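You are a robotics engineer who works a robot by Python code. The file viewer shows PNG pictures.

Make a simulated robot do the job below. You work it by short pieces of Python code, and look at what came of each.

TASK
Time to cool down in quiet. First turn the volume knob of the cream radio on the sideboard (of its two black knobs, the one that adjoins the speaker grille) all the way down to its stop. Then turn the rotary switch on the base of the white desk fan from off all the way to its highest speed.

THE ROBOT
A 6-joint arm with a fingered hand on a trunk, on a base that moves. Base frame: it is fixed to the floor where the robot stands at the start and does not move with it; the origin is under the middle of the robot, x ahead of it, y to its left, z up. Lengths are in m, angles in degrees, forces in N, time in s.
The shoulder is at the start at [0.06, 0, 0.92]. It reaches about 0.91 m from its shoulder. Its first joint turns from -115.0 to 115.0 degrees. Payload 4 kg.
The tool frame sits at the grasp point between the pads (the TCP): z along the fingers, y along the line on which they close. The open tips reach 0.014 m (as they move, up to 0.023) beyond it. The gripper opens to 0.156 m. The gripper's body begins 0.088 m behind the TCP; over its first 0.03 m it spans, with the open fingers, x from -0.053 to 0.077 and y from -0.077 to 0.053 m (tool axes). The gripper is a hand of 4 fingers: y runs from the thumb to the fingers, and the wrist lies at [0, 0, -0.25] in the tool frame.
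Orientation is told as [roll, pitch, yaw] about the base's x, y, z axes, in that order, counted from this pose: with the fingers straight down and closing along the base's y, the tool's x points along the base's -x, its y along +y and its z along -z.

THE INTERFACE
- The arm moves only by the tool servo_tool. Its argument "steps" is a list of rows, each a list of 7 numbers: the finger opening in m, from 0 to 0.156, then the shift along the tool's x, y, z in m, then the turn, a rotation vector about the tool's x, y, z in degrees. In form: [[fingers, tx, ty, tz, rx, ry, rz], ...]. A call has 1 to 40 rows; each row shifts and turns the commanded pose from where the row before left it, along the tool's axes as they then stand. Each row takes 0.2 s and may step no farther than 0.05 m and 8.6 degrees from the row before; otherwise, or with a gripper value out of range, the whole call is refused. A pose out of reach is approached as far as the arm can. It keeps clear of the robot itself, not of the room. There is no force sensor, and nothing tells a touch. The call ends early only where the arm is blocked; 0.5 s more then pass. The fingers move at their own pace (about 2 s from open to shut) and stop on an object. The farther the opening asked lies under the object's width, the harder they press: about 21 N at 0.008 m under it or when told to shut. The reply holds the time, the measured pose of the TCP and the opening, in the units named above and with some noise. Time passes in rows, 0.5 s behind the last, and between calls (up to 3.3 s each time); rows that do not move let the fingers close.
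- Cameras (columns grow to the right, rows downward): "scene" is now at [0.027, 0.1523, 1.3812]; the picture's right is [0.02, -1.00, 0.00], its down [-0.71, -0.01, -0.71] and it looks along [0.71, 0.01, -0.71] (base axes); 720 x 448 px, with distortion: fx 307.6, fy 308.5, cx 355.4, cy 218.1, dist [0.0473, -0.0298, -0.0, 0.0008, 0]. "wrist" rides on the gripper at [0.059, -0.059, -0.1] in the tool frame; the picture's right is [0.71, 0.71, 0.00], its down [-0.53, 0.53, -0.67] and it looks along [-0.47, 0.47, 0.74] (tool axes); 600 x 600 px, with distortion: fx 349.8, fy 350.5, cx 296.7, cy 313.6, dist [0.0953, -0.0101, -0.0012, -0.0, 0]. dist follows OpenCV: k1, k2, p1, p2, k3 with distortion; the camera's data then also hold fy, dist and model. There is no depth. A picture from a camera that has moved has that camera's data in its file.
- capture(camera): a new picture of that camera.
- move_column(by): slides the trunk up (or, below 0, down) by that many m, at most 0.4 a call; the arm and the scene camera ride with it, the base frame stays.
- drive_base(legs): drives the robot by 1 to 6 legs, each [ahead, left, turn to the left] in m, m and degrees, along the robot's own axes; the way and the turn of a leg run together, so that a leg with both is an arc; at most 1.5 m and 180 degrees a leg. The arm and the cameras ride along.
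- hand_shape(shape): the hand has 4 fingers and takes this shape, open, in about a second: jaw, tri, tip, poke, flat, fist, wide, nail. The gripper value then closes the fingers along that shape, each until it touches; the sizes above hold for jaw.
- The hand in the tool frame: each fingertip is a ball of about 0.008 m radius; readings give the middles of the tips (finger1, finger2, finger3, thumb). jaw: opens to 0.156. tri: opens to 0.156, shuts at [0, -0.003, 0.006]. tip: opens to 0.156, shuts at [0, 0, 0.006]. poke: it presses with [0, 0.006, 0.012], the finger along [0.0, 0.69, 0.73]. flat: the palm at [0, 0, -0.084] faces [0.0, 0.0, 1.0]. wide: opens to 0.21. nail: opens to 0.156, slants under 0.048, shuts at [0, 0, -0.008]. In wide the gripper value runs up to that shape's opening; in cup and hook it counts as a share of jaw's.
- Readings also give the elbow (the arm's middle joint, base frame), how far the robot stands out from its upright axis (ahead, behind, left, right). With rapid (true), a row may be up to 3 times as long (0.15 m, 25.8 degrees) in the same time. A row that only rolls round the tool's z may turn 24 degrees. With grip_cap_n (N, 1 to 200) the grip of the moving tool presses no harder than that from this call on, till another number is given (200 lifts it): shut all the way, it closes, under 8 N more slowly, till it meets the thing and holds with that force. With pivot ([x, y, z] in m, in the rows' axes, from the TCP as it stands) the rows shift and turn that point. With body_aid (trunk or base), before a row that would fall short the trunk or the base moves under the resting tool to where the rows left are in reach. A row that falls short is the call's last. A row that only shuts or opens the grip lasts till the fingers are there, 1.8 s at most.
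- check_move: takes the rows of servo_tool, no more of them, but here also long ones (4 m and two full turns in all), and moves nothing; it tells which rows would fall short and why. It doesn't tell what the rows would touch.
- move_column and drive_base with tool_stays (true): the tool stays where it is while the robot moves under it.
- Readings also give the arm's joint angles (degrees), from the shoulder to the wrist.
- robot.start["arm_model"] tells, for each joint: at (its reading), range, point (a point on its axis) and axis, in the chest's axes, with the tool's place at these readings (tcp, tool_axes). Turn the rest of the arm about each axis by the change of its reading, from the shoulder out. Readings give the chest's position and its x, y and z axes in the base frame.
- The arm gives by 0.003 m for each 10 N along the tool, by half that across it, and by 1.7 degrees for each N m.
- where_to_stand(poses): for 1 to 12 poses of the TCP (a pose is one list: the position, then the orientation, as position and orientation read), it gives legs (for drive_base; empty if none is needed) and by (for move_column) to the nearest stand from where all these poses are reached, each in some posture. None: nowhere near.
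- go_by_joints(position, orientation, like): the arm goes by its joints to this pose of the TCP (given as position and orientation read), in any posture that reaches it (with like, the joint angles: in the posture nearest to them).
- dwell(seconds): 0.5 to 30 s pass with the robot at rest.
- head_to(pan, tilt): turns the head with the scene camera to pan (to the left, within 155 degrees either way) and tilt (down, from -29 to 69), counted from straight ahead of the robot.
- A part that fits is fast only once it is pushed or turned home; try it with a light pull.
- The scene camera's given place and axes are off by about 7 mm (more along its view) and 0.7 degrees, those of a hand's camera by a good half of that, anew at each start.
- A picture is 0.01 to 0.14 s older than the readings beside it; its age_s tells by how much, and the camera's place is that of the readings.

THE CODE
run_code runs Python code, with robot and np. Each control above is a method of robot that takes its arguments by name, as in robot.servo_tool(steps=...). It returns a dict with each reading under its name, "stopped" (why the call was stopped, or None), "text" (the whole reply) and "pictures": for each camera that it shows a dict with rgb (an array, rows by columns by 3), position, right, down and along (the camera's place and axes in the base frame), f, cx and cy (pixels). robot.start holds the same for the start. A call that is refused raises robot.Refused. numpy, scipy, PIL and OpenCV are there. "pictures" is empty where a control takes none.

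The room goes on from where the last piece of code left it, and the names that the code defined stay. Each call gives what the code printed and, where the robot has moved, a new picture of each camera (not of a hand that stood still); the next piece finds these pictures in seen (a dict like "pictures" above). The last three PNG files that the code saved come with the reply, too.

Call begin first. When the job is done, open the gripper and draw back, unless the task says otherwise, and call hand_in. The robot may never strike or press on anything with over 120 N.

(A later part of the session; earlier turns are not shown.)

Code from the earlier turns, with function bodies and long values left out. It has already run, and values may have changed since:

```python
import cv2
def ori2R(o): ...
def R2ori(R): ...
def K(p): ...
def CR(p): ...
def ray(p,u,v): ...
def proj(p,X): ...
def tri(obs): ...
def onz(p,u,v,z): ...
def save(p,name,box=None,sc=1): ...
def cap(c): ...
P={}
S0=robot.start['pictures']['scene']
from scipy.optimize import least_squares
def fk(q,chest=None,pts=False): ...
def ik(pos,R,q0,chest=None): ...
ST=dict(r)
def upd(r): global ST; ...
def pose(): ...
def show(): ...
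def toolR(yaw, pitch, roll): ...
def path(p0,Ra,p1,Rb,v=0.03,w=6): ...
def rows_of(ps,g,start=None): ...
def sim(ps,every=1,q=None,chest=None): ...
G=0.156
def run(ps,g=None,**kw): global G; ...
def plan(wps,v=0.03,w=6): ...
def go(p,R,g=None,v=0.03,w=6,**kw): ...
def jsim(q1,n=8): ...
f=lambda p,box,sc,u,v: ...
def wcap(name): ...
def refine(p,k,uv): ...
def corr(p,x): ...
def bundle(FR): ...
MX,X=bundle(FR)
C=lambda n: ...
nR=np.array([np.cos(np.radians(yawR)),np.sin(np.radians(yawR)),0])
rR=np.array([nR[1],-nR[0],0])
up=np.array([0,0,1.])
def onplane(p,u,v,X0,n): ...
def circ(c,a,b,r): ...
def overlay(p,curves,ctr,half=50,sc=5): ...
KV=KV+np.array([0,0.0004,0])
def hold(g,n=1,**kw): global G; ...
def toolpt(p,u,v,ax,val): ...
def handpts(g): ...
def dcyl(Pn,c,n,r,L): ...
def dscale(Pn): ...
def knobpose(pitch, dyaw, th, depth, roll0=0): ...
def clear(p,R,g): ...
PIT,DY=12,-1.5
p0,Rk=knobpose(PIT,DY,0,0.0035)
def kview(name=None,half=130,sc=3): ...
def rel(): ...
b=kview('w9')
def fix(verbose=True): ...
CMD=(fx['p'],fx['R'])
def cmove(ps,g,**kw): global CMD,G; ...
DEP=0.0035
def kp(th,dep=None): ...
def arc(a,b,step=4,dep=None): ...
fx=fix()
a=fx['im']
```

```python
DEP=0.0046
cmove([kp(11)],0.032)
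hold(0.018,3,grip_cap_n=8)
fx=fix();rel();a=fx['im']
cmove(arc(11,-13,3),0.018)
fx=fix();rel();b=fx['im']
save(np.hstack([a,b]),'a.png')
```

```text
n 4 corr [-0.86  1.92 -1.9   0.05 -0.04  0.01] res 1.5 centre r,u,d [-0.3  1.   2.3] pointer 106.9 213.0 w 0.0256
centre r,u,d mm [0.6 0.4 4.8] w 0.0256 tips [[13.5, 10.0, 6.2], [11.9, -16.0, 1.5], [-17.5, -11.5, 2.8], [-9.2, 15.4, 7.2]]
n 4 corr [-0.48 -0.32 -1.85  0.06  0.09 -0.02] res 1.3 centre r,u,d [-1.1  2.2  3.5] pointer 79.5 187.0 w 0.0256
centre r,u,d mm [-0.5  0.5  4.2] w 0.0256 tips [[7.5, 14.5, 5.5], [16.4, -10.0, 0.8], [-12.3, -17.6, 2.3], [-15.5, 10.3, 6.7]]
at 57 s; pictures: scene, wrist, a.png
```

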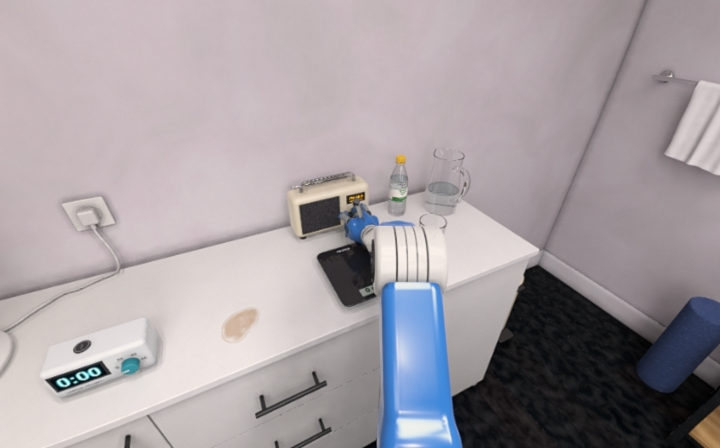

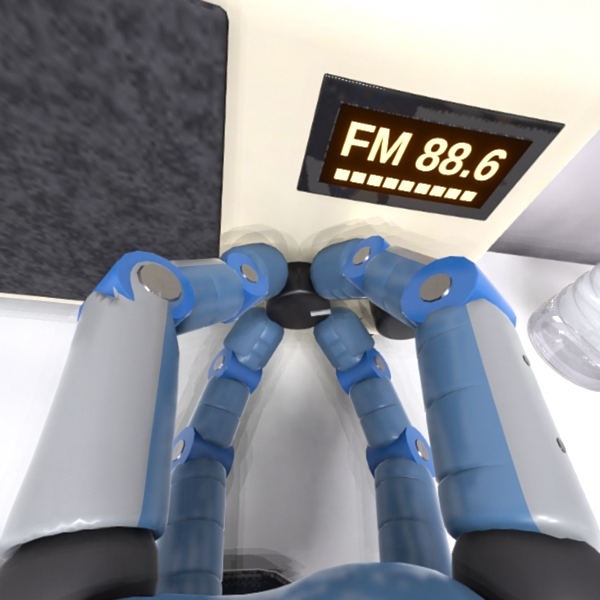

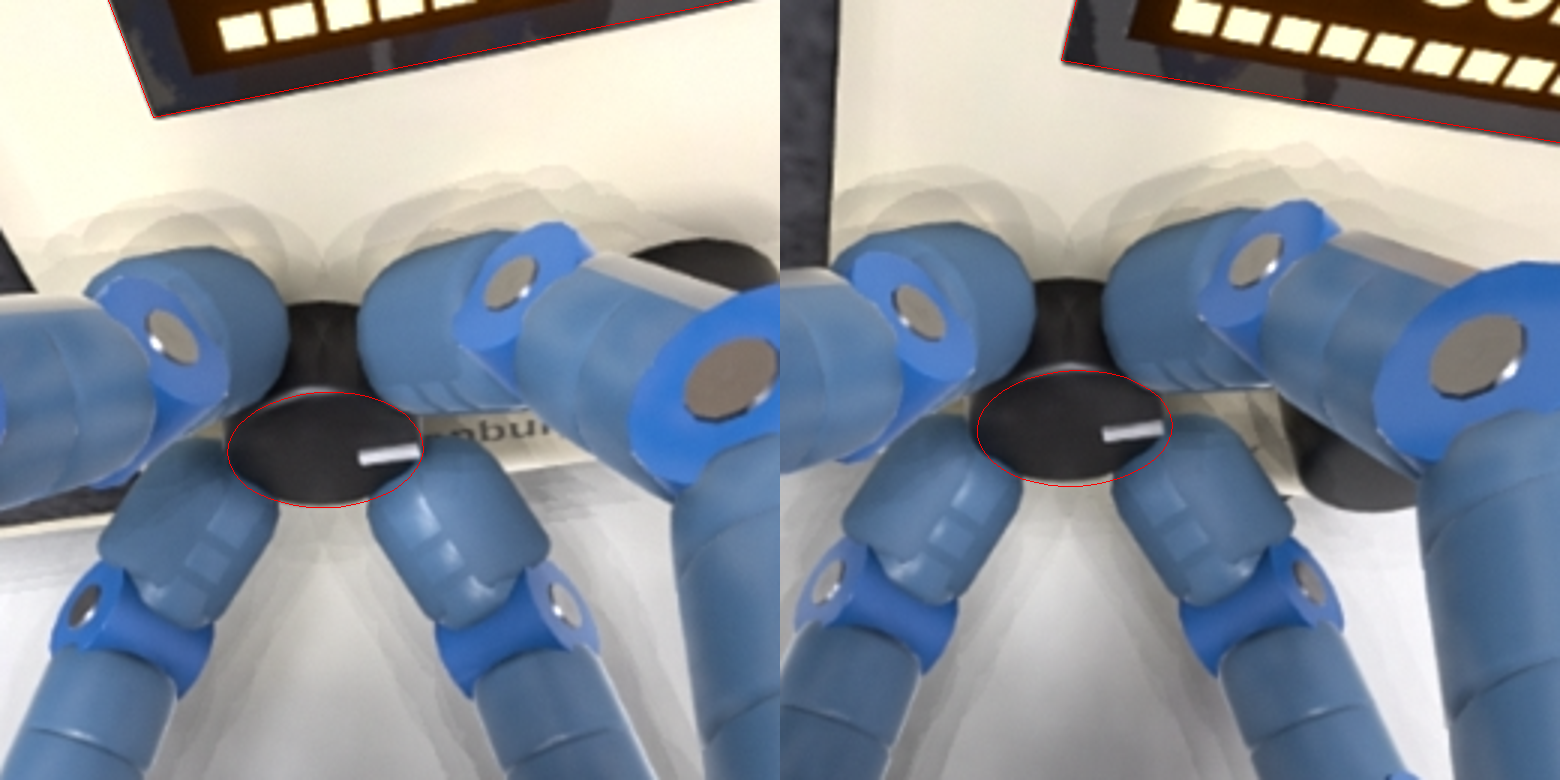

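```python
TH=-13
def stroke(a=11,b=-13):
    global TH
    hold(0.033,2)
    cmove(arc(TH,a,6),0.033);TH=a
    f0=fix();
    if np.hypot(*f0['off'][:2])>0.003 or not(0.001<f0['off'][2]<0.0052): print('off centre');return None
    hold(0.018,2)
    cmove(arc(a,b,3),0.018);TH=b
    return fix()
ims=[]
for i in range(3):
    fx=stroke()
    if fx is None: break
    ims.append(fx['im'])
save(np.hstack(ims),'a.png',None,0.7);show()
```

```text
n 3 corr [-0.47  0.28 -2.92  0.01 -0.01  0.01] res 1.0 centre r,u,d [-1.2  1.6  2. ] pointer 74.6 213.0 w 0.0336
n 3 corr [ 0.56 -0.59 -1.83  0.03  0.07 -0.  ] res 0.7 centre r,u,d [-0.5  0.7  3.8] pointer 48.6 198.0 w 0.0259
n 2 corr [-1.17 -0.94 -2.7   0.03 -0.03  0.02] res 0.3 centre r,u,d [-1.5  1.6  2.9] pointer 51.4 227.0 w 0.0324
n 4 corr [ 0.1   0.75 -1.33  0.01  0.02  0.09] res 1.5 centre r,u,d [-0.5 -0.8  2.2] pointer 23.1 224.0 w 0.0257
n 2 corr [-1.09 -0.82 -2.6   0.03 -0.02  0.01] res 0.3 centre r,u,d [-1.1  1.7  2.4] pointer 21.6 237.0 w 0.0339
n 4 corr [-1.06 -0.43 -1.13  0.04  0.07 -0.02] res 1.0 centre r,u,d [-3.5  0.2  4.7] pointer -4.5 227.0 w 0.0252
{'time_s': 75.0, 'position': [0.7339, -0.3413, 0.8586], 'orientation': [-69.0, 56.2, 95.4], 'width': 0.0252, 'joint angles': [33.9, 43.7, 0.0, 89.1, 142.5, 36.5, -30.7], 'chest position': [-0.0, -0.0004, 0.9208], 'robot x, y, heading': [0.0019, 0.0006, -0.0]}
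at 75 s; pictures: scene, wrist, a.png
```

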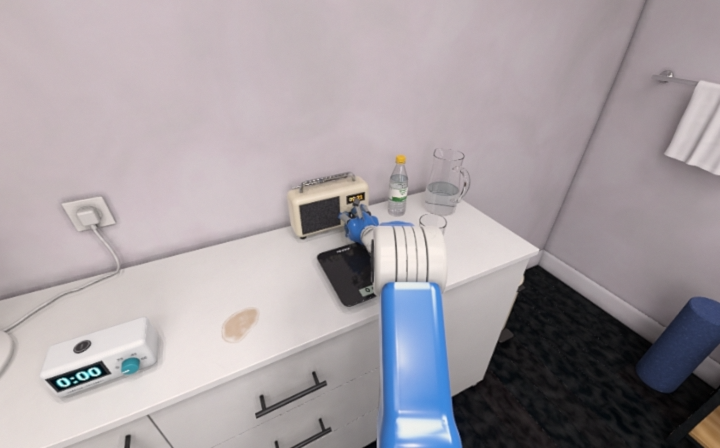

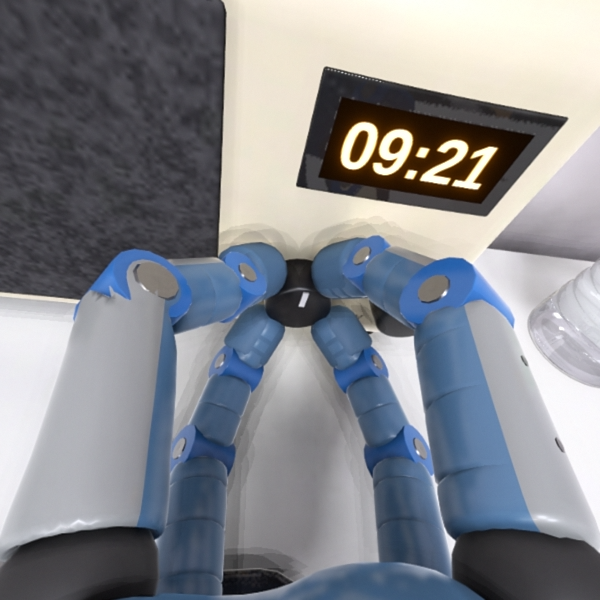

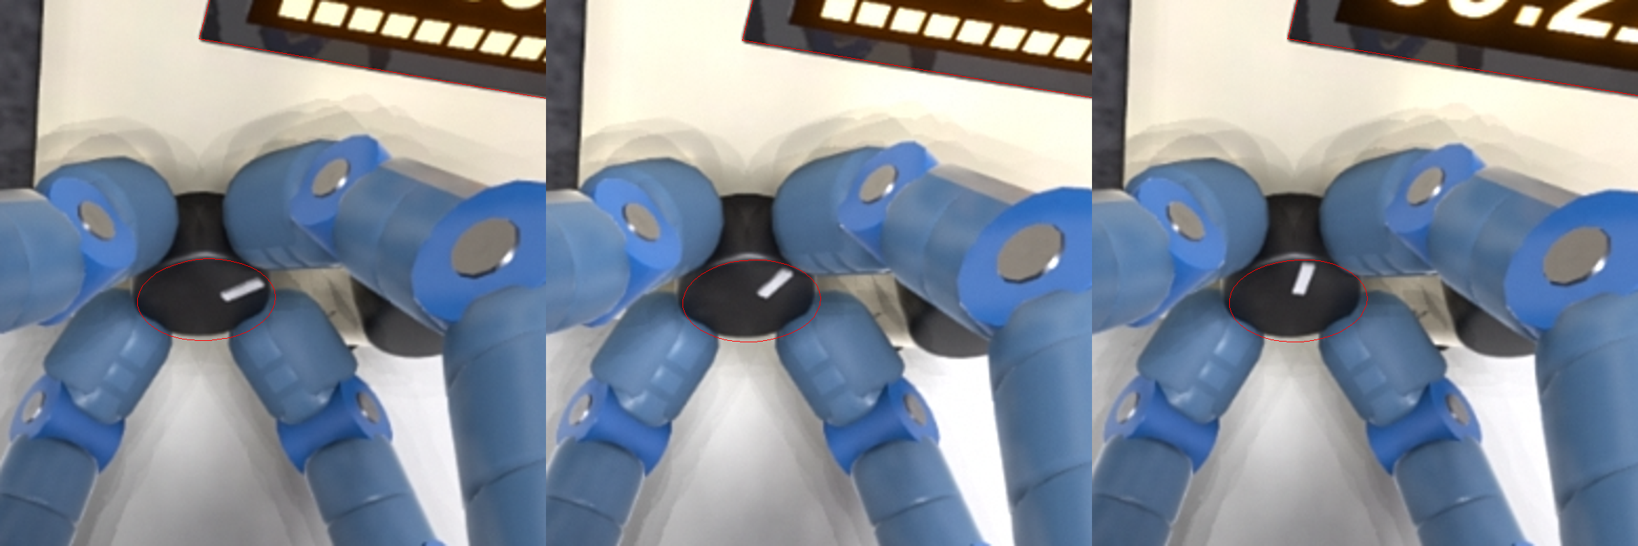

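```python
hold(0.033,2)
cmove(arc(TH,6,6),0.033);TH=6
f0=fix();ims=[f0['im']]
hold(0.018,2,grip_cap_n=6)
f0=fix();ims.append(f0['im'])
for b in(0,-6):
    cmove(arc(TH,b,2),0.018);TH=b
    fx=fix();ims.append(fx['im']);show()
save(np.vstack([np.hstack(ims[:2]),np.hstack(ims[2:])]),'a.png',None,0.8)
```

```text
n 4 corr [-0.51 -0.09 -0.65  0.04 -0.02  0.01] res 0.9 centre r,u,d [-1.5 -0.7  3.2] pointer -4.3 237.0 w 0.0319
n 4 corr [-0.36 -0.68 -1.17  0.06 -0.03  0.04] res 1.0 centre r,u,d [0.1 1.6 2.9] pointer -4.0 216.0 w 0.0233
n 4 corr [-0.21  0.1  -0.98  0.05  0.03 -0.01] res 1.1 centre r,u,d [0.2 1.4 2.7] pointer -4.4 218.0 w 0.0235
{'time_s': 79.7, 'position': [0.7318, -0.344, 0.86], 'orientation': [-73.2, 43.3, 92.3], 'width': 0.0235, 'joint angles': [35.1, 44.2, 0.0, 87.7, 135.4, 37.1, -12.2], 'chest position': [-0.0001, -0.0005, 0.9208], 'robot x, y, heading': [0.0019, 0.0006, -0.0]}
n 4 corr [ 0.51 -0.24 -1.56  0.05  0.05  0.03] res 1.4 centre r,u,d [0.2 1.1 3.2] pointer -3.6 218.0 w 0.0235
{'time_s': 81.1, 'position': [0.7325, -0.3434, 0.859], 'orientation': [-71.8, 48.9, 93.3], 'width': 0.0235, 'joint angles': [34.6, 43.8, 0.0, 88.5, 138.5, 37.0, -20.3], 'chest position': [0.0002, -0.0003, 0.9208], 'robot x, y, heading': [0.0019, 0.0006, -0.0]}
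at 81 s; pictures: scene, wrist, a.png
```

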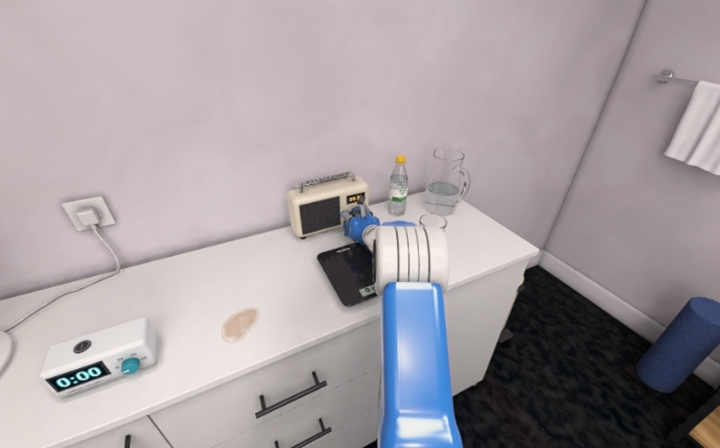

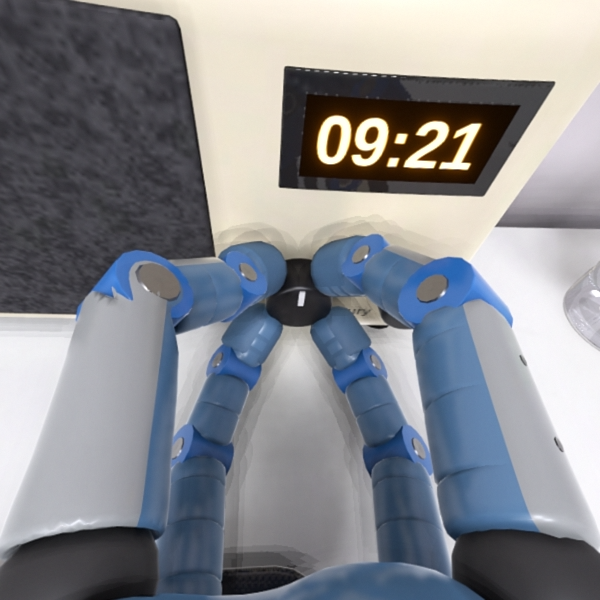

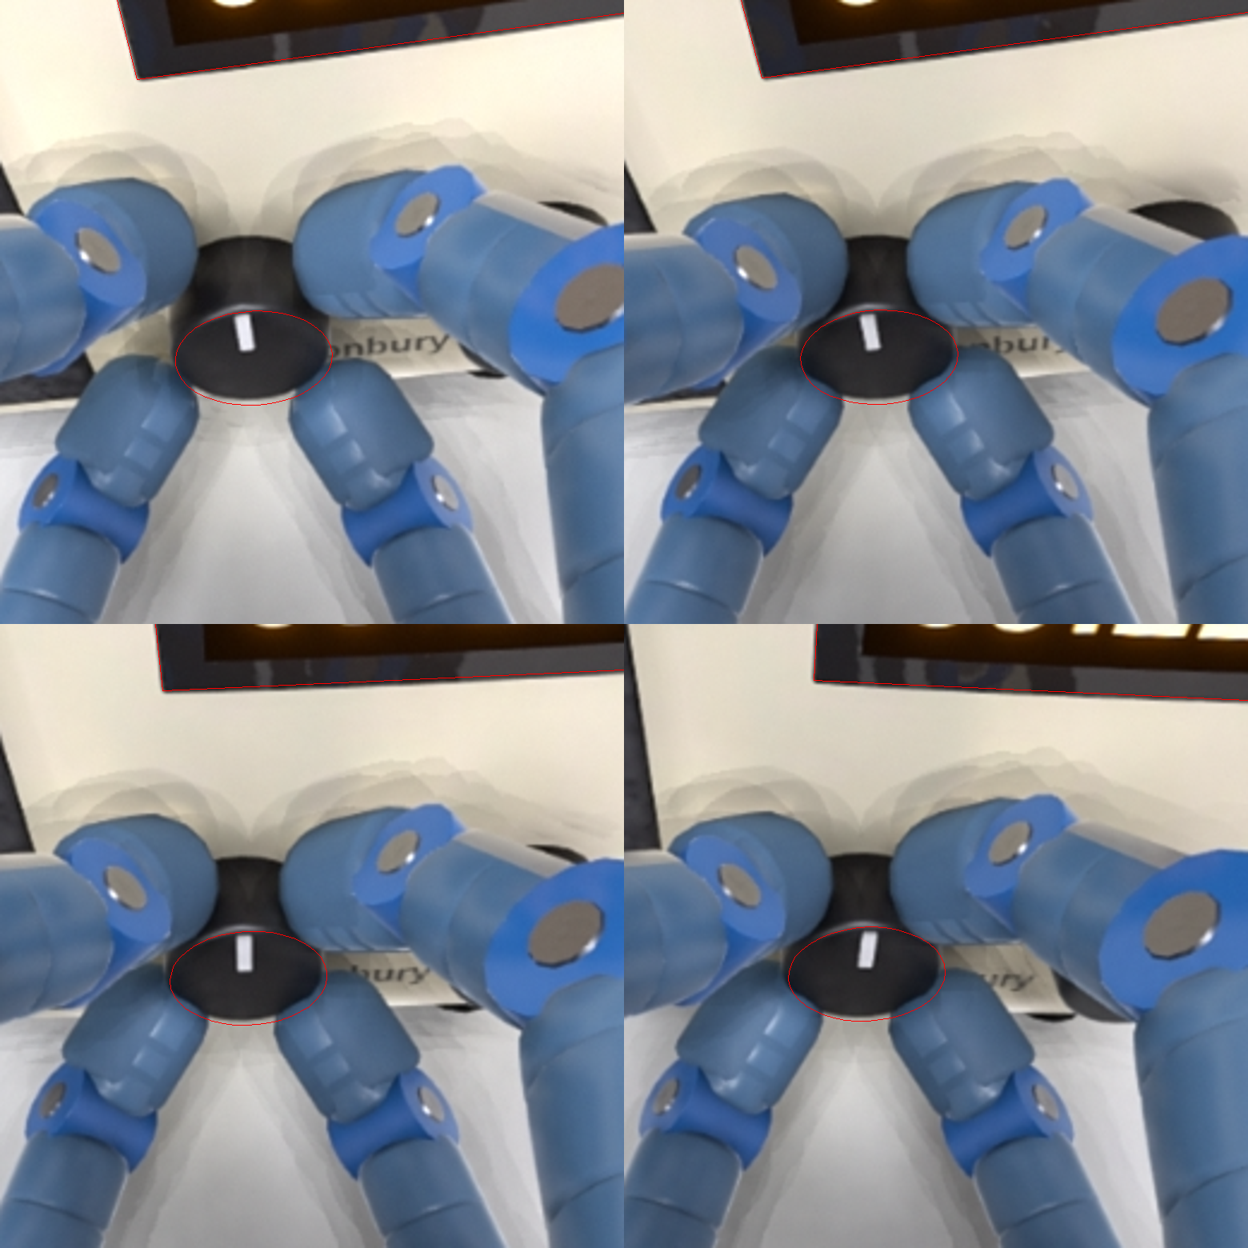

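```python
hold(0.035,2)
cmove(arc(TH,0,3),0.035);TH=0
pk,Rk=kp(0)
cmove([(pk-nR*b+up*u,Rk) for b,u in[(0.004,0.0005),(0.008,0.002),(0.013,0.005),(0.02,0.011),(0.03,0.02),(0.045,0.035),(0.06,0.05)]],0.035)
go((0.64,-0.335,0.93),toolR(-10,5,0),g=0.1)
hold(0.156,1)
wcap('w10')
save(np.hstack([P['w6']['rgb'][140:340,200:420],P['w10']['rgb'][140:340,200:420]]),'a.png',None,3.5)
```

```text
{'time_s': 86.2, 'position': [0.641, -0.3367, 0.9294], 'orientation': [-82.8, 44.5, 85.0], 'width': 0.0985, 'joint angles': [41.2, 27.5, 0.0, 108.4, 136.9, 49.0, -16.2], 'chest position': [0.0003, -0.0005, 0.9208], 'robot x, y, heading': [0.0019, 0.0006, -0.0]}
at 87 s; pictures: scene, wrist, a.png
```

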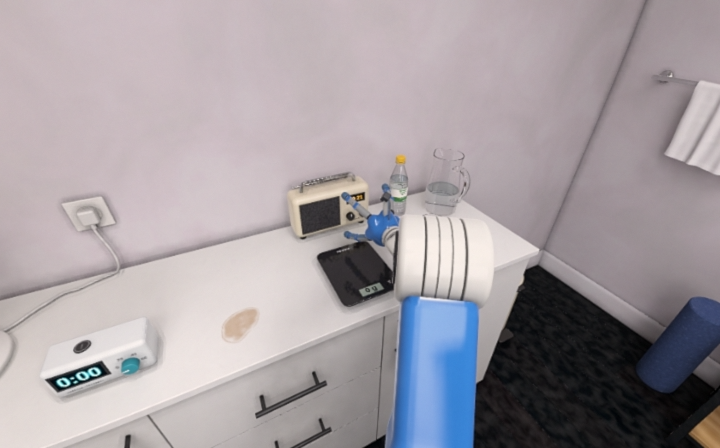

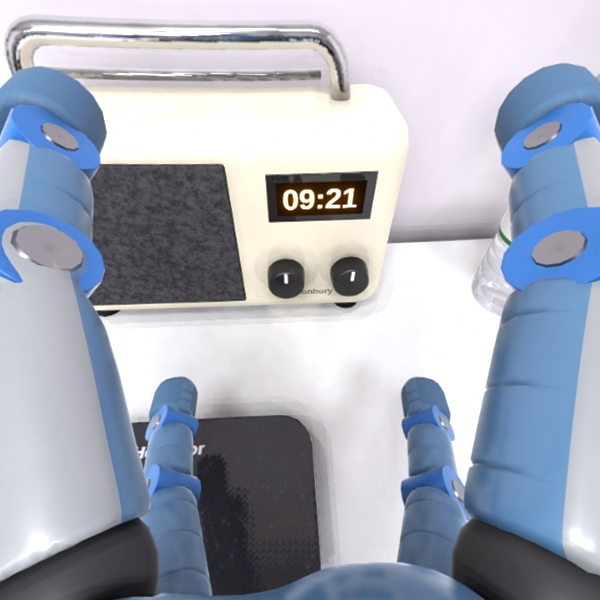

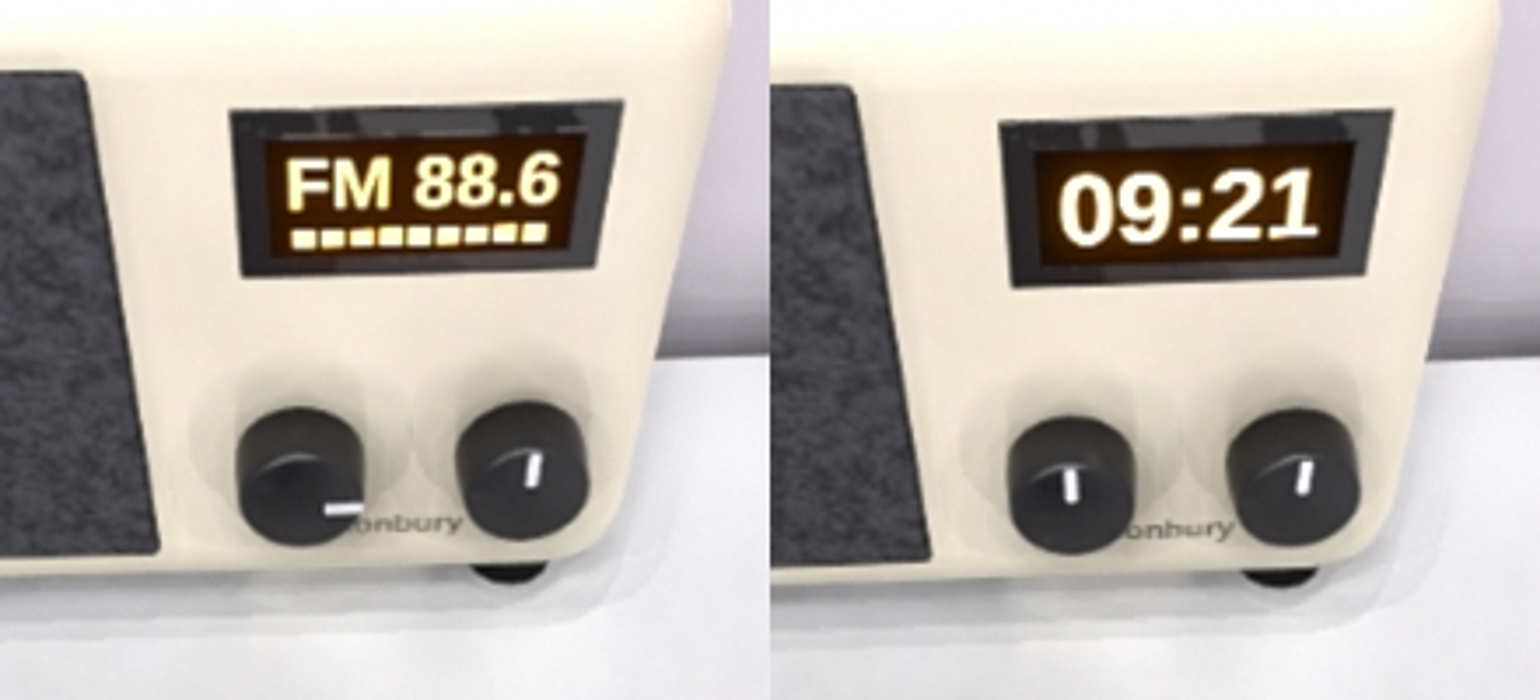

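```python
go((0.53,-0.29,1.06),toolR(0,15,0))
print('mirror feet',onz(P['h0'],291,357,0),onz(P['h0'],328,340,0),onz(P['h0'],232,262,0),onz(P['h2'],553,345,0),onz(P['h2'],630,372,0))
print('sideboard bottom',onz(P['s2'],190,424,0),onz(S0,210,347,0),onz(S0,463,385,0))
print('front edge',onz(P['s2'],92,299,0.80),onz(P['s2'],307,322,0.80),onz(P['s2'],540,350,0.80))
print(ST['stands out'])
print('hub',tri([(P['s2'],150,172),(P['h0'],397,210)]))
upd(robot.head_to(pan=60,tilt=55))
```

```text
{'time_s': 89.1, 'position': [0.5273, -0.2892, 1.0623], 'orientation': [-69.5, 43.0, 104.4], 'width': 0.1561, 'joint angles': [51.8, -0.9, 0.0, 114.2, 90.0, 49.6, 26.9], 'chest position': [0.0002, -0.0004, 0.9208], 'robot x, y, heading': [0.0019, 0.0006, -0.0]}
mirror feet [0.7288 1.2752 0.    ] [ 0.9437  1.2021 -0.    ] [1.0247 2.3952 0.    ] [0.7261 1.3057 0.    ] [1.0263 1.2206 0.    ]
sideboard bottom [0.5902 0.8152 0.    ] [0.5886 0.8067 0.    ] [ 0.4523 -0.2795  0.    ]
front edge [0.5446 0.7905 0.8   ] [0.4752 0.2606 0.8   ] [ 0.4095 -0.2326  0.8   ]
[0.561, 0.321, 0.371, 0.372]
hub (array([0.716 , 0.646 , 1.0577]), [array([-0.1, -1.2]), array([-0.3,  0.9])])
at 91 s; pictures: scene, wrist
```

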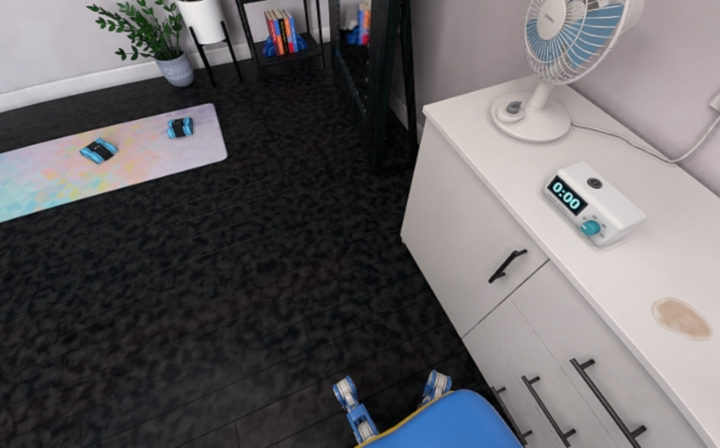

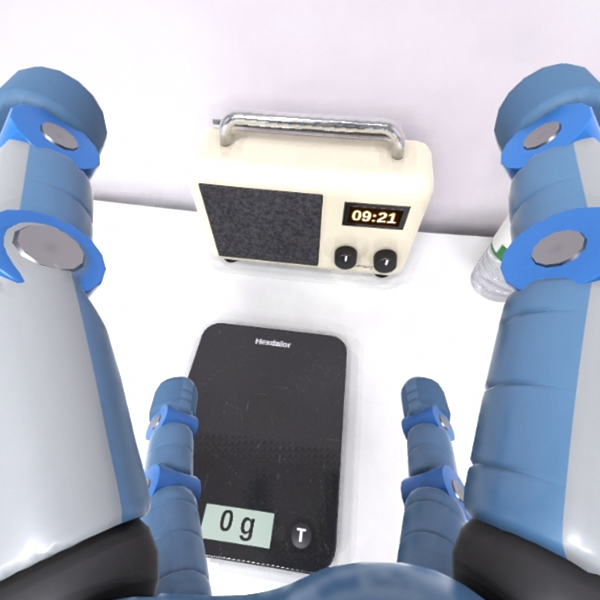

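```python
go((0.48,-0.29,1.06),toolR(0,15,0))
upd(robot.drive_base(legs=[[0,0.6,0]]));show()
upd(robot.head_to(pan=-5,tilt=35))
P['s3']=cap('scene');save(P['s3'],'a.png',(270,80,480,300),4)
```

```text
{'time_s': 92.1, 'position': [0.4818, -0.29, 1.0588], 'orientation': [-69.1, 43.1, 104.5], 'width': 0.1561, 'joint angles': [58.2, -5.6, 0.0, 119.4, 87.9, 55.2, 26.1], 'chest position': [0.0002, -0.0004, 0.9208], 'robot x, y, heading': [0.0019, 0.0006, -0.0]}
{'time_s': 99.9, 'position': [0.4819, 0.313, 1.0602], 'orientation': [-69.2, 43.2, 104.4], 'width': 0.1561, 'joint angles': [58.1, -5.6, 0.0, 119.3, 87.8, 55.2, 26.2], 'chest position': [-0.0004, 0.6021, 0.9198], 'robot x, y, heading': [-0.0037, 0.6051, 0.3]}
at 102 s; pictures: scene, wrist, a.png
```

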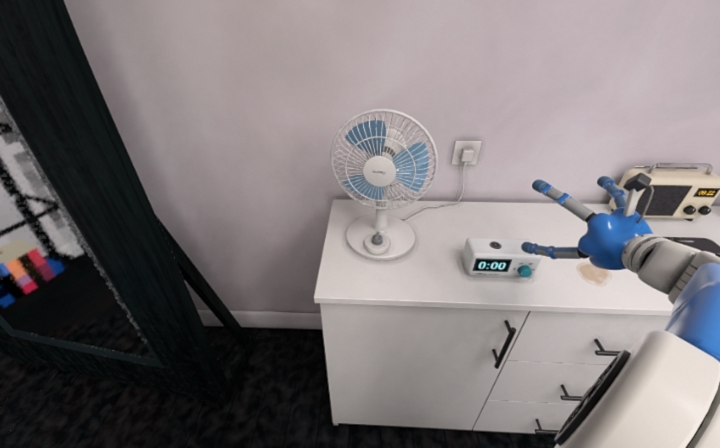

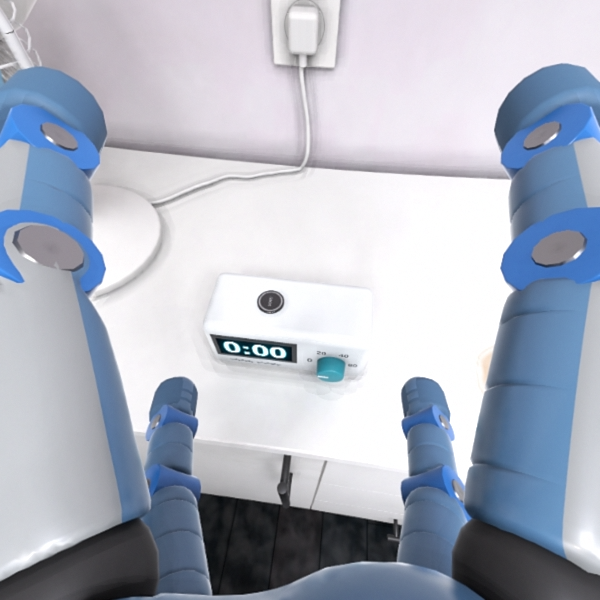

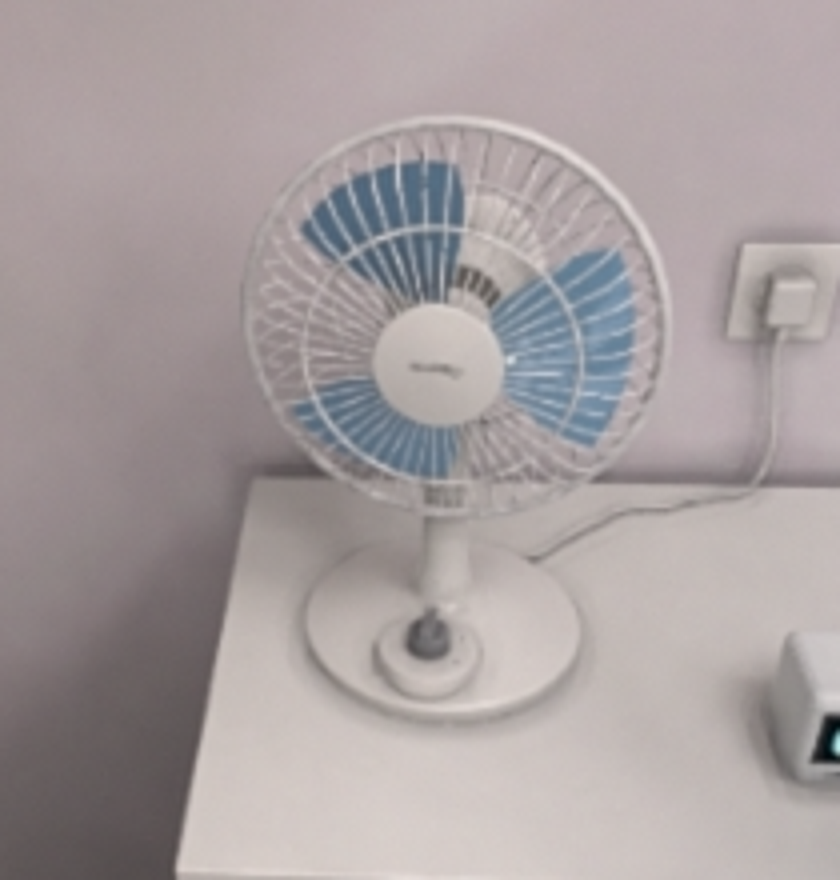

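```python
print(tri([(P['s3'],377,240),(P['s2'],186,242),(C('shwjaw'),160,125)]))
print('hub',tri([(P['s3'],379,172),(P['s2'],150,172),(P['h0'],397,210)]))
ps=plan([((0.55,0.55,1.0),toolR(15,10,0)),((0.60,0.60,0.94),toolR(15,5,0)),((0.60,0.65,0.93),toolR(-10,0,0)),((0.60,0.70,0.93),toolR(-30,5,0))])
sim(ps,2)
```

```text
(array([0.7081, 0.6256, 0.8441]), [array([ 0.2, -0.4]), array([-0.7, -0.3]), array([0.4, 1.4])])
hub (array([0.6951, 0.6324, 1.0665]), [array([-0.1, -1.4]), array([-0.5, -0.5]), array([-0.1,  1.6])])
0 [0.49  0.339 1.053] [ 55.2  -7.2   0.  122.6  90.1  54.4  24. ] 0.0
2 [0.505 0.392 1.04 ] [ 48.9  -9.9   0.  128.3  95.1  52.2  19.3] 0.0
4 [0.52  0.445 1.027] [ 41.5 -11.5   0.  133.  101.2  49.7  14. ] 0.0
6 [0.535 0.497 1.013] [ 33.4 -11.7   0.  136.5 108.9  47.2   7.5] 0.0
8 [0.55 0.55 1.  ] [ 24.6 -10.3   0.  138.6 117.9  45.4  -0.2] 0.0
10 [0.575 0.575 0.97 ] [ 18.3  -2.5   0.  139.  133.2  48.3 -14.6] 0.0
12 [0.6  0.6  0.94] [ 12.5   6.6   0.  137.5 145.3  53.9 -25.4] 0.0
14 [0.6   0.62  0.936] [  4.5   6.4   0.  140.2 164.   54.  -36.3] 0.0646
16 [0.6   0.64  0.932] [  3.9   6.9   0.  140.3 164.   54.9 -36. ] 0.2666
18 [0.6   0.662 0.93 ] [  2.6   5.    0.  139.8 164.   50.1 -34.1] 0.466
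20 [0.6   0.688 0.93 ] [ -0.1   0.5   0.  137.4 164.   36.4 -28.9] 0.6577
21 [0.6  0.7  0.93] [ -1.9  -1.4   0.  135.1 164.   27.7 -25.2] 0.7498
at 102 s; pictures: none, as the robot has not moved
```

```python
go((0.55,0.55,1.0),toolR(15,10,0),g=0.11);wcap('f1')
go((0.61,0.595,0.925),toolR(18,5,0));wcap('f2')
go((0.63,0.55,0.935),toolR(45,10,0));wcap('f3')
save(P['f1'],'a.png');save(P['f2'],'b.png')
```

```text
{'time_s': 103.8, 'position': [0.5511, 0.5495, 1.0008], 'orientation': [-75.7, 44.4, 114.8], 'width': 0.1073, 'joint angles': [24.6, -10.3, 0.0, 138.4, 118.0, 44.9, -0.4], 'chest position': [-0.0003, 0.602, 0.9198], 'robot x, y, heading': [-0.0037, 0.6051, 0.3]}
{'time_s': 105.2, 'position': [0.6091, 0.5969, 0.9266], 'orientation': [-83.5, 44.6, 112.6], 'width': 0.1073, 'joint angles': [15.1, 11.6, 0.0, 134.6, 139.9, 57.9, -23.8], 'chest position': [-0.0007, 0.6019, 0.9198], 'robot x, y, heading': [-0.0037, 0.6051, 0.3]}
{'time_s': 107.0, 'position': [0.6295, 0.5494, 0.9329], 'orientation': [-76.1, 43.9, 144.9], 'width': 0.1073, 'joint angles': [29.9, 26.6, 0.0, 104.9, 92.3, 72.3, 4.6], 'chest position': [-0.0006, 0.602, 0.9198], 'robot x, y, heading': [-0.0037, 0.6051, 0.3]}
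at 107 s; pictures: scene, wrist, a.png, b.png
```

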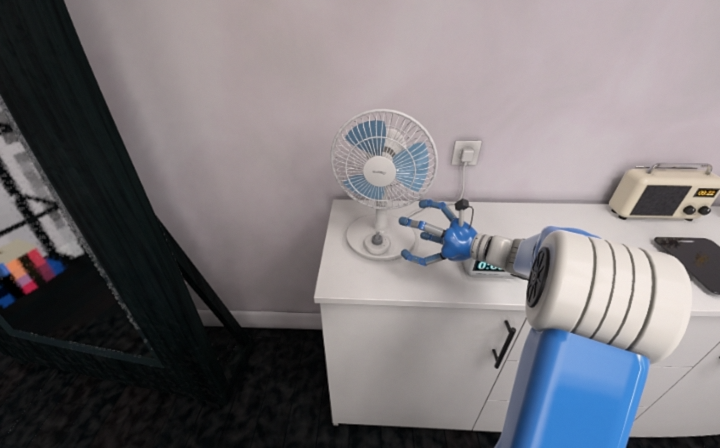

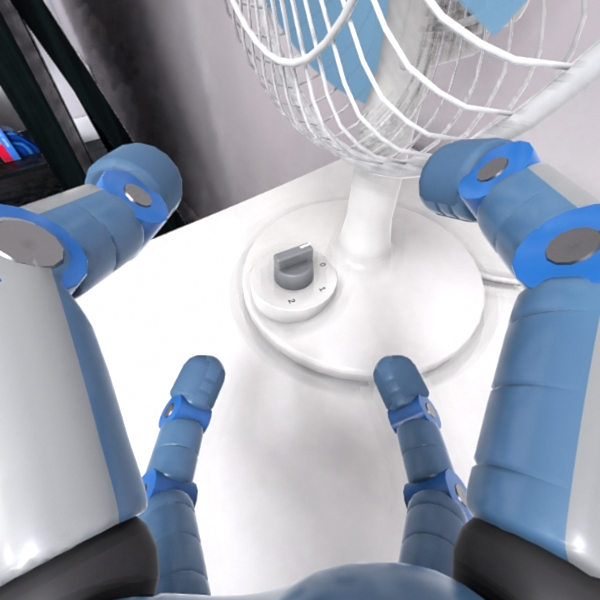

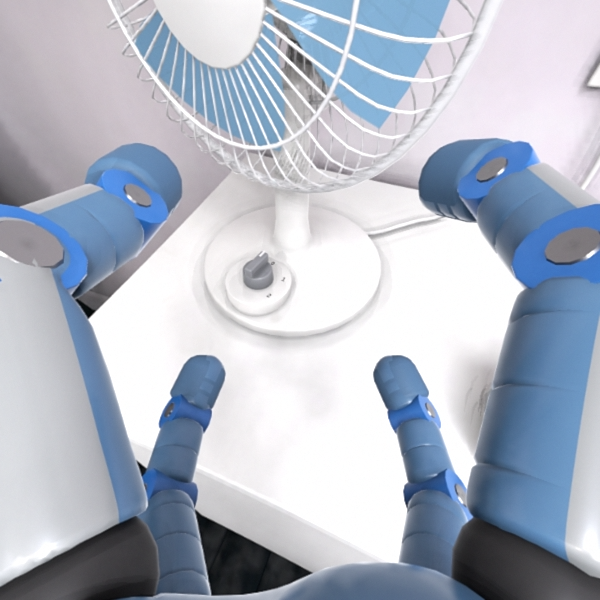

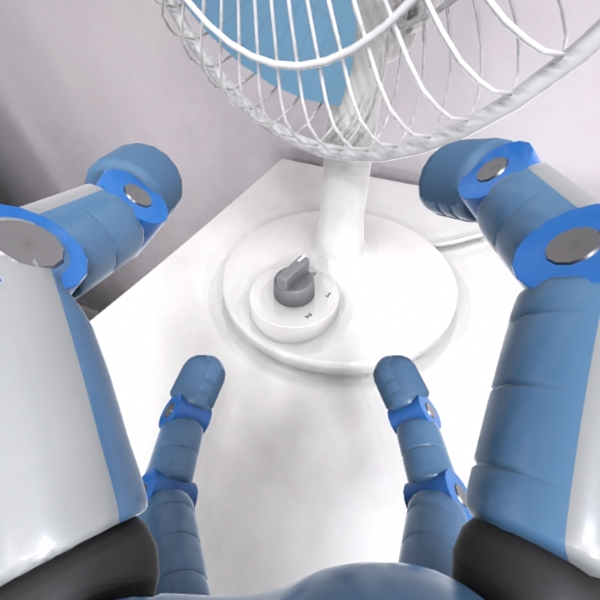

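```python
save(P['f1'],'a.png',(215,230,305,320),10)
save(P['f2'],'b.png',(245,245,345,345),9)
save(P['f3'],'c.png',(245,230,345,330),9)
```

```text
at 107 s; pictures: a.png, b.png, c.png
```

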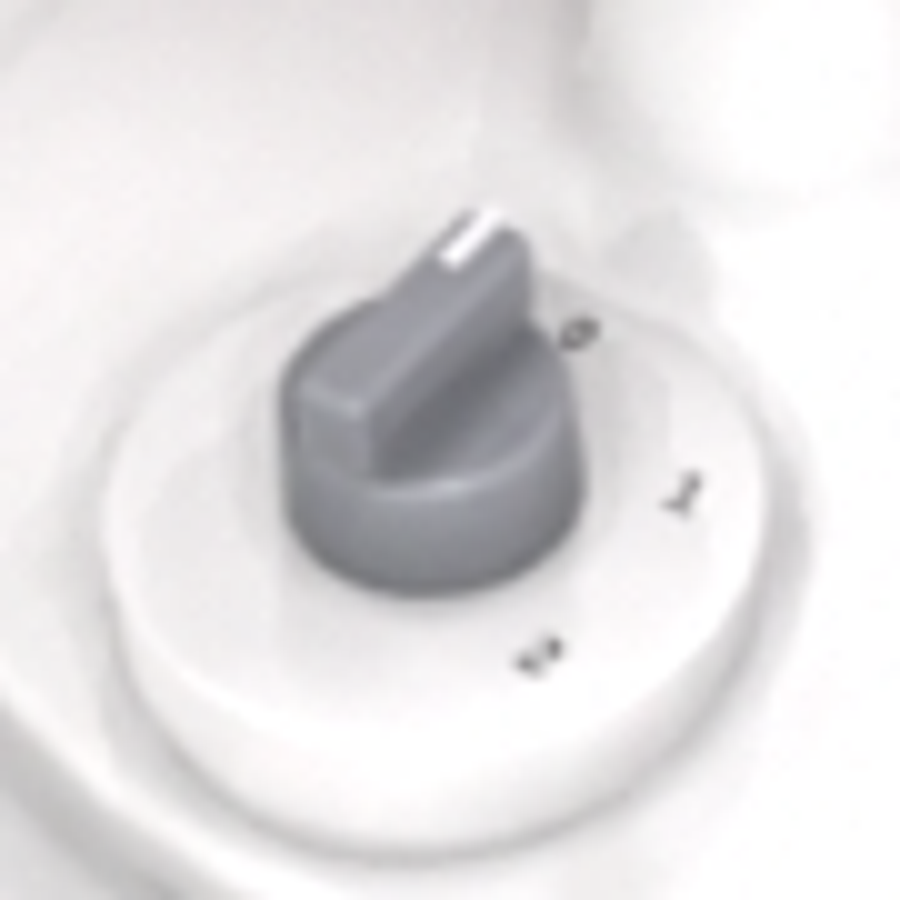

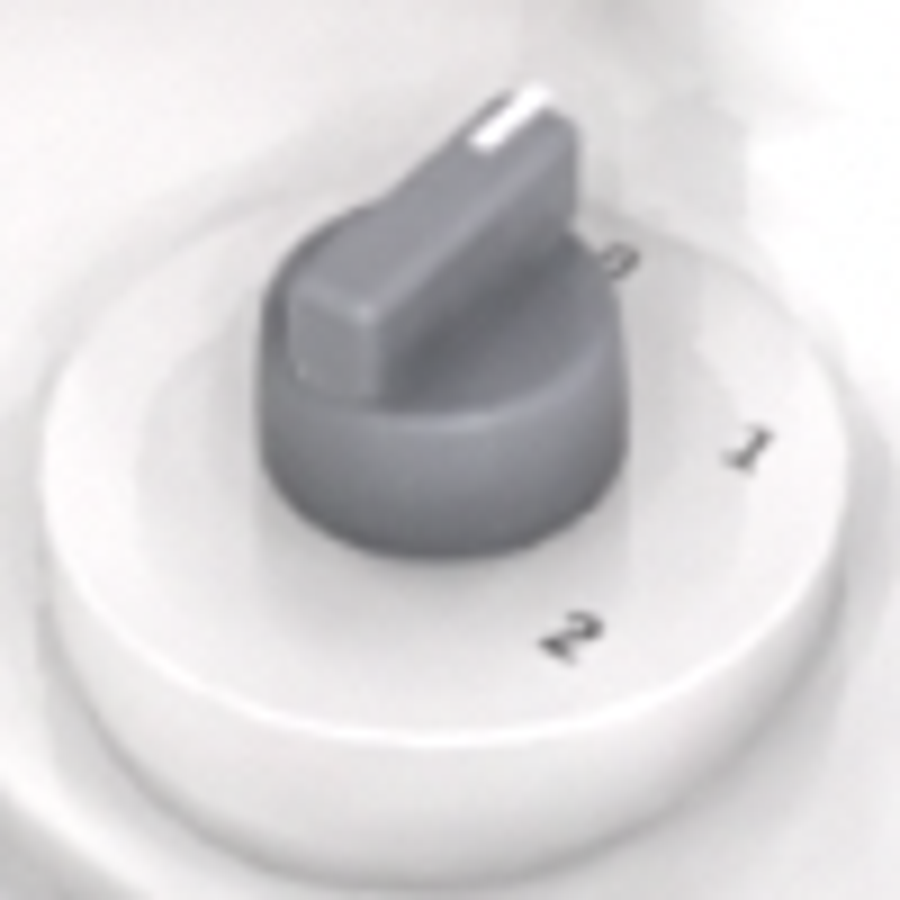

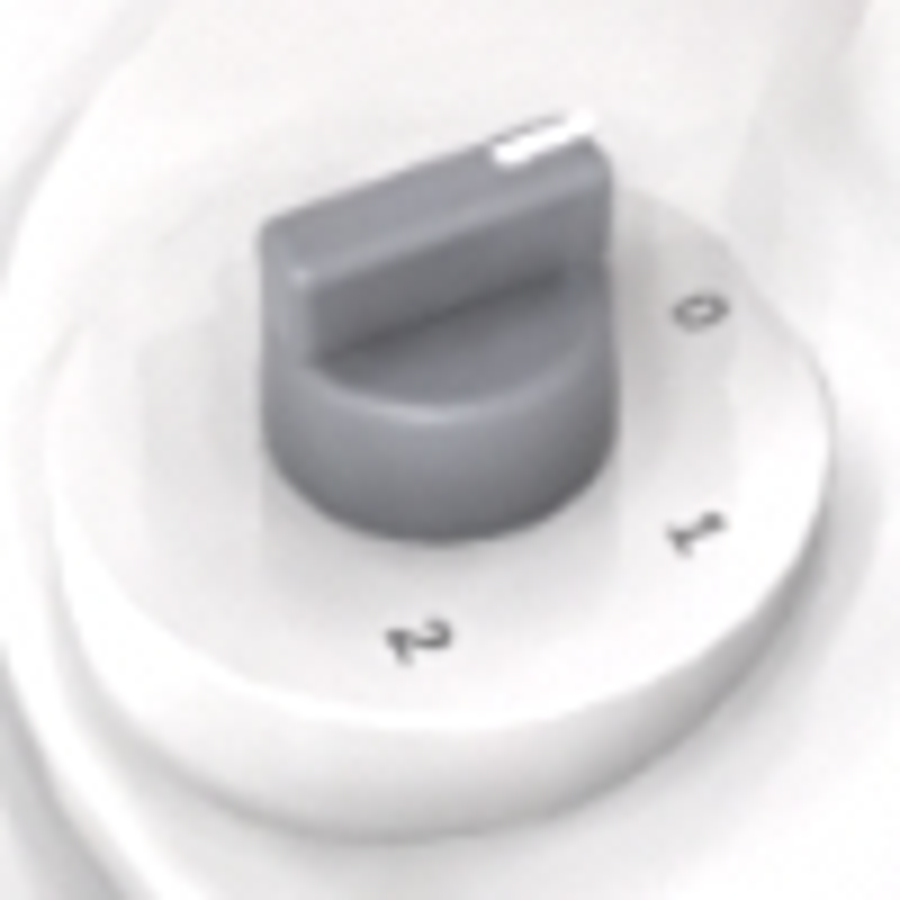

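```python
B={'f1':((215,230),10),'f2':((245,245),9),'f3':((245,230),9)}
D={'m0':[(579,333),(617,264),(700,313)],'m1':[(683,494),(748,449),(697,533)],'m2':[(540,656),(571,636),(421,641)],
   'pin':[(449,260),(482,143),(503,158)],'c_rr':[(360,409),(367,311),(302,276)],'c_rb':[(372,474),(381,400),(311,362)],'c_fr':[(524,245),(574,133),(606,168)],'c_rl':[(303,391),(299,287),(262,233)]}
Y={}
for k,v in D.items():
    Y[k],e=tri([f(C(n),*B[n],*uv) for n,uv in zip(B,v)]);print(k,Y[k],e)
m=np.array([Y[k][:2] for k in('m0','m1','m2')])
s=least_squares(lambda x:np.linalg.norm(m-x[:2],axis=1)-x[2],[.71,.63,.02]);print(s.x,np.degrees(np.arctan2(*(m-s.x[:2]).T[::-1])))
d=Y['c_fr']-Y['c_rr'];print('ridge',np.linalg.norm(d),np.degrees(np.arctan2(d[1],d[0])),(Y['c_fr']+Y['c_rl'])/2,np.linalg.norm(Y['c_rr']-Y['c_rl']))
zt=Y['c_rb'][2]
for n,pts in [('f2',[(440,558),(262,430),(628,420),(320,520),(570,515)]),('f3',[(440,542),(266,420),(617,415),(320,505),(565,500)])]:
    A=np.array([onz(*f(C(n),*B[n],*uv),Y['m1'][2])[:2] for uv in pts]);print(n,least_squares(lambda x:np.linalg.norm(A-x[:2],axis=1)-x[2],[.71,.63,.02]).x)
save(P['f1'],'a.png',(90,0,520,260),2.5)
save(P['f2'],'b.png',(140,0,600,270),2.5)
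save(P['f3'],'c.png',(200,0,600,270),2.5)
```

```text
m0 [0.7321 0.6234 0.8383] [array([-0. , -0.1]), array([0.1, 0.4]), array([-0. , -0.3])]
m1 [0.7132 0.6064 0.8374] [array([-0. , -0.2]), array([0.2, 0.7]), array([-0. , -0.4])]
m2 [0.6883 0.6144 0.8373] [array([-0.2, -0.3]), array([0.4, 0.7]), array([ 0. , -0.3])]
pin [0.7133 0.6298 0.8642] [array([-0.1, -0.2]), array([0.3, 0.7]), array([-0. , -0.5])]
c_rr [0.6934 0.6326 0.8625] [array([-0.3, -0.4]), array([0.5, 0.7]), array([-0.1, -0.2])]
c_rb [0.6932 0.6319 0.8537] [array([ 0. , -0.3]), array([0.1, 0.6]), array([-0.1, -0.3])]
c_fr [0.7195 0.6241 0.8622] [array([-0.1, -0.3]), array([0.1, 0.3]), array([-0.1,  0.1])]
c_rl [0.6946 0.6387 0.8622] [array([-0.1, -0.5]), array([0.3, 0.8]), array([-0.1, -0.1])]
[0.7076 0.6316 0.0258] [ -18.5413  -77.3991 -138.2485]
ridge 0.0274310932770756 -17.94641596155306 [0.7071 0.6314 0.8622] 0.006234377329782705
f2 [0.7091 0.6322 0.0155]
f3 [0.7078 0.6318 0.0153]
at 107 s; pictures: a.png, b.png, c.png
```

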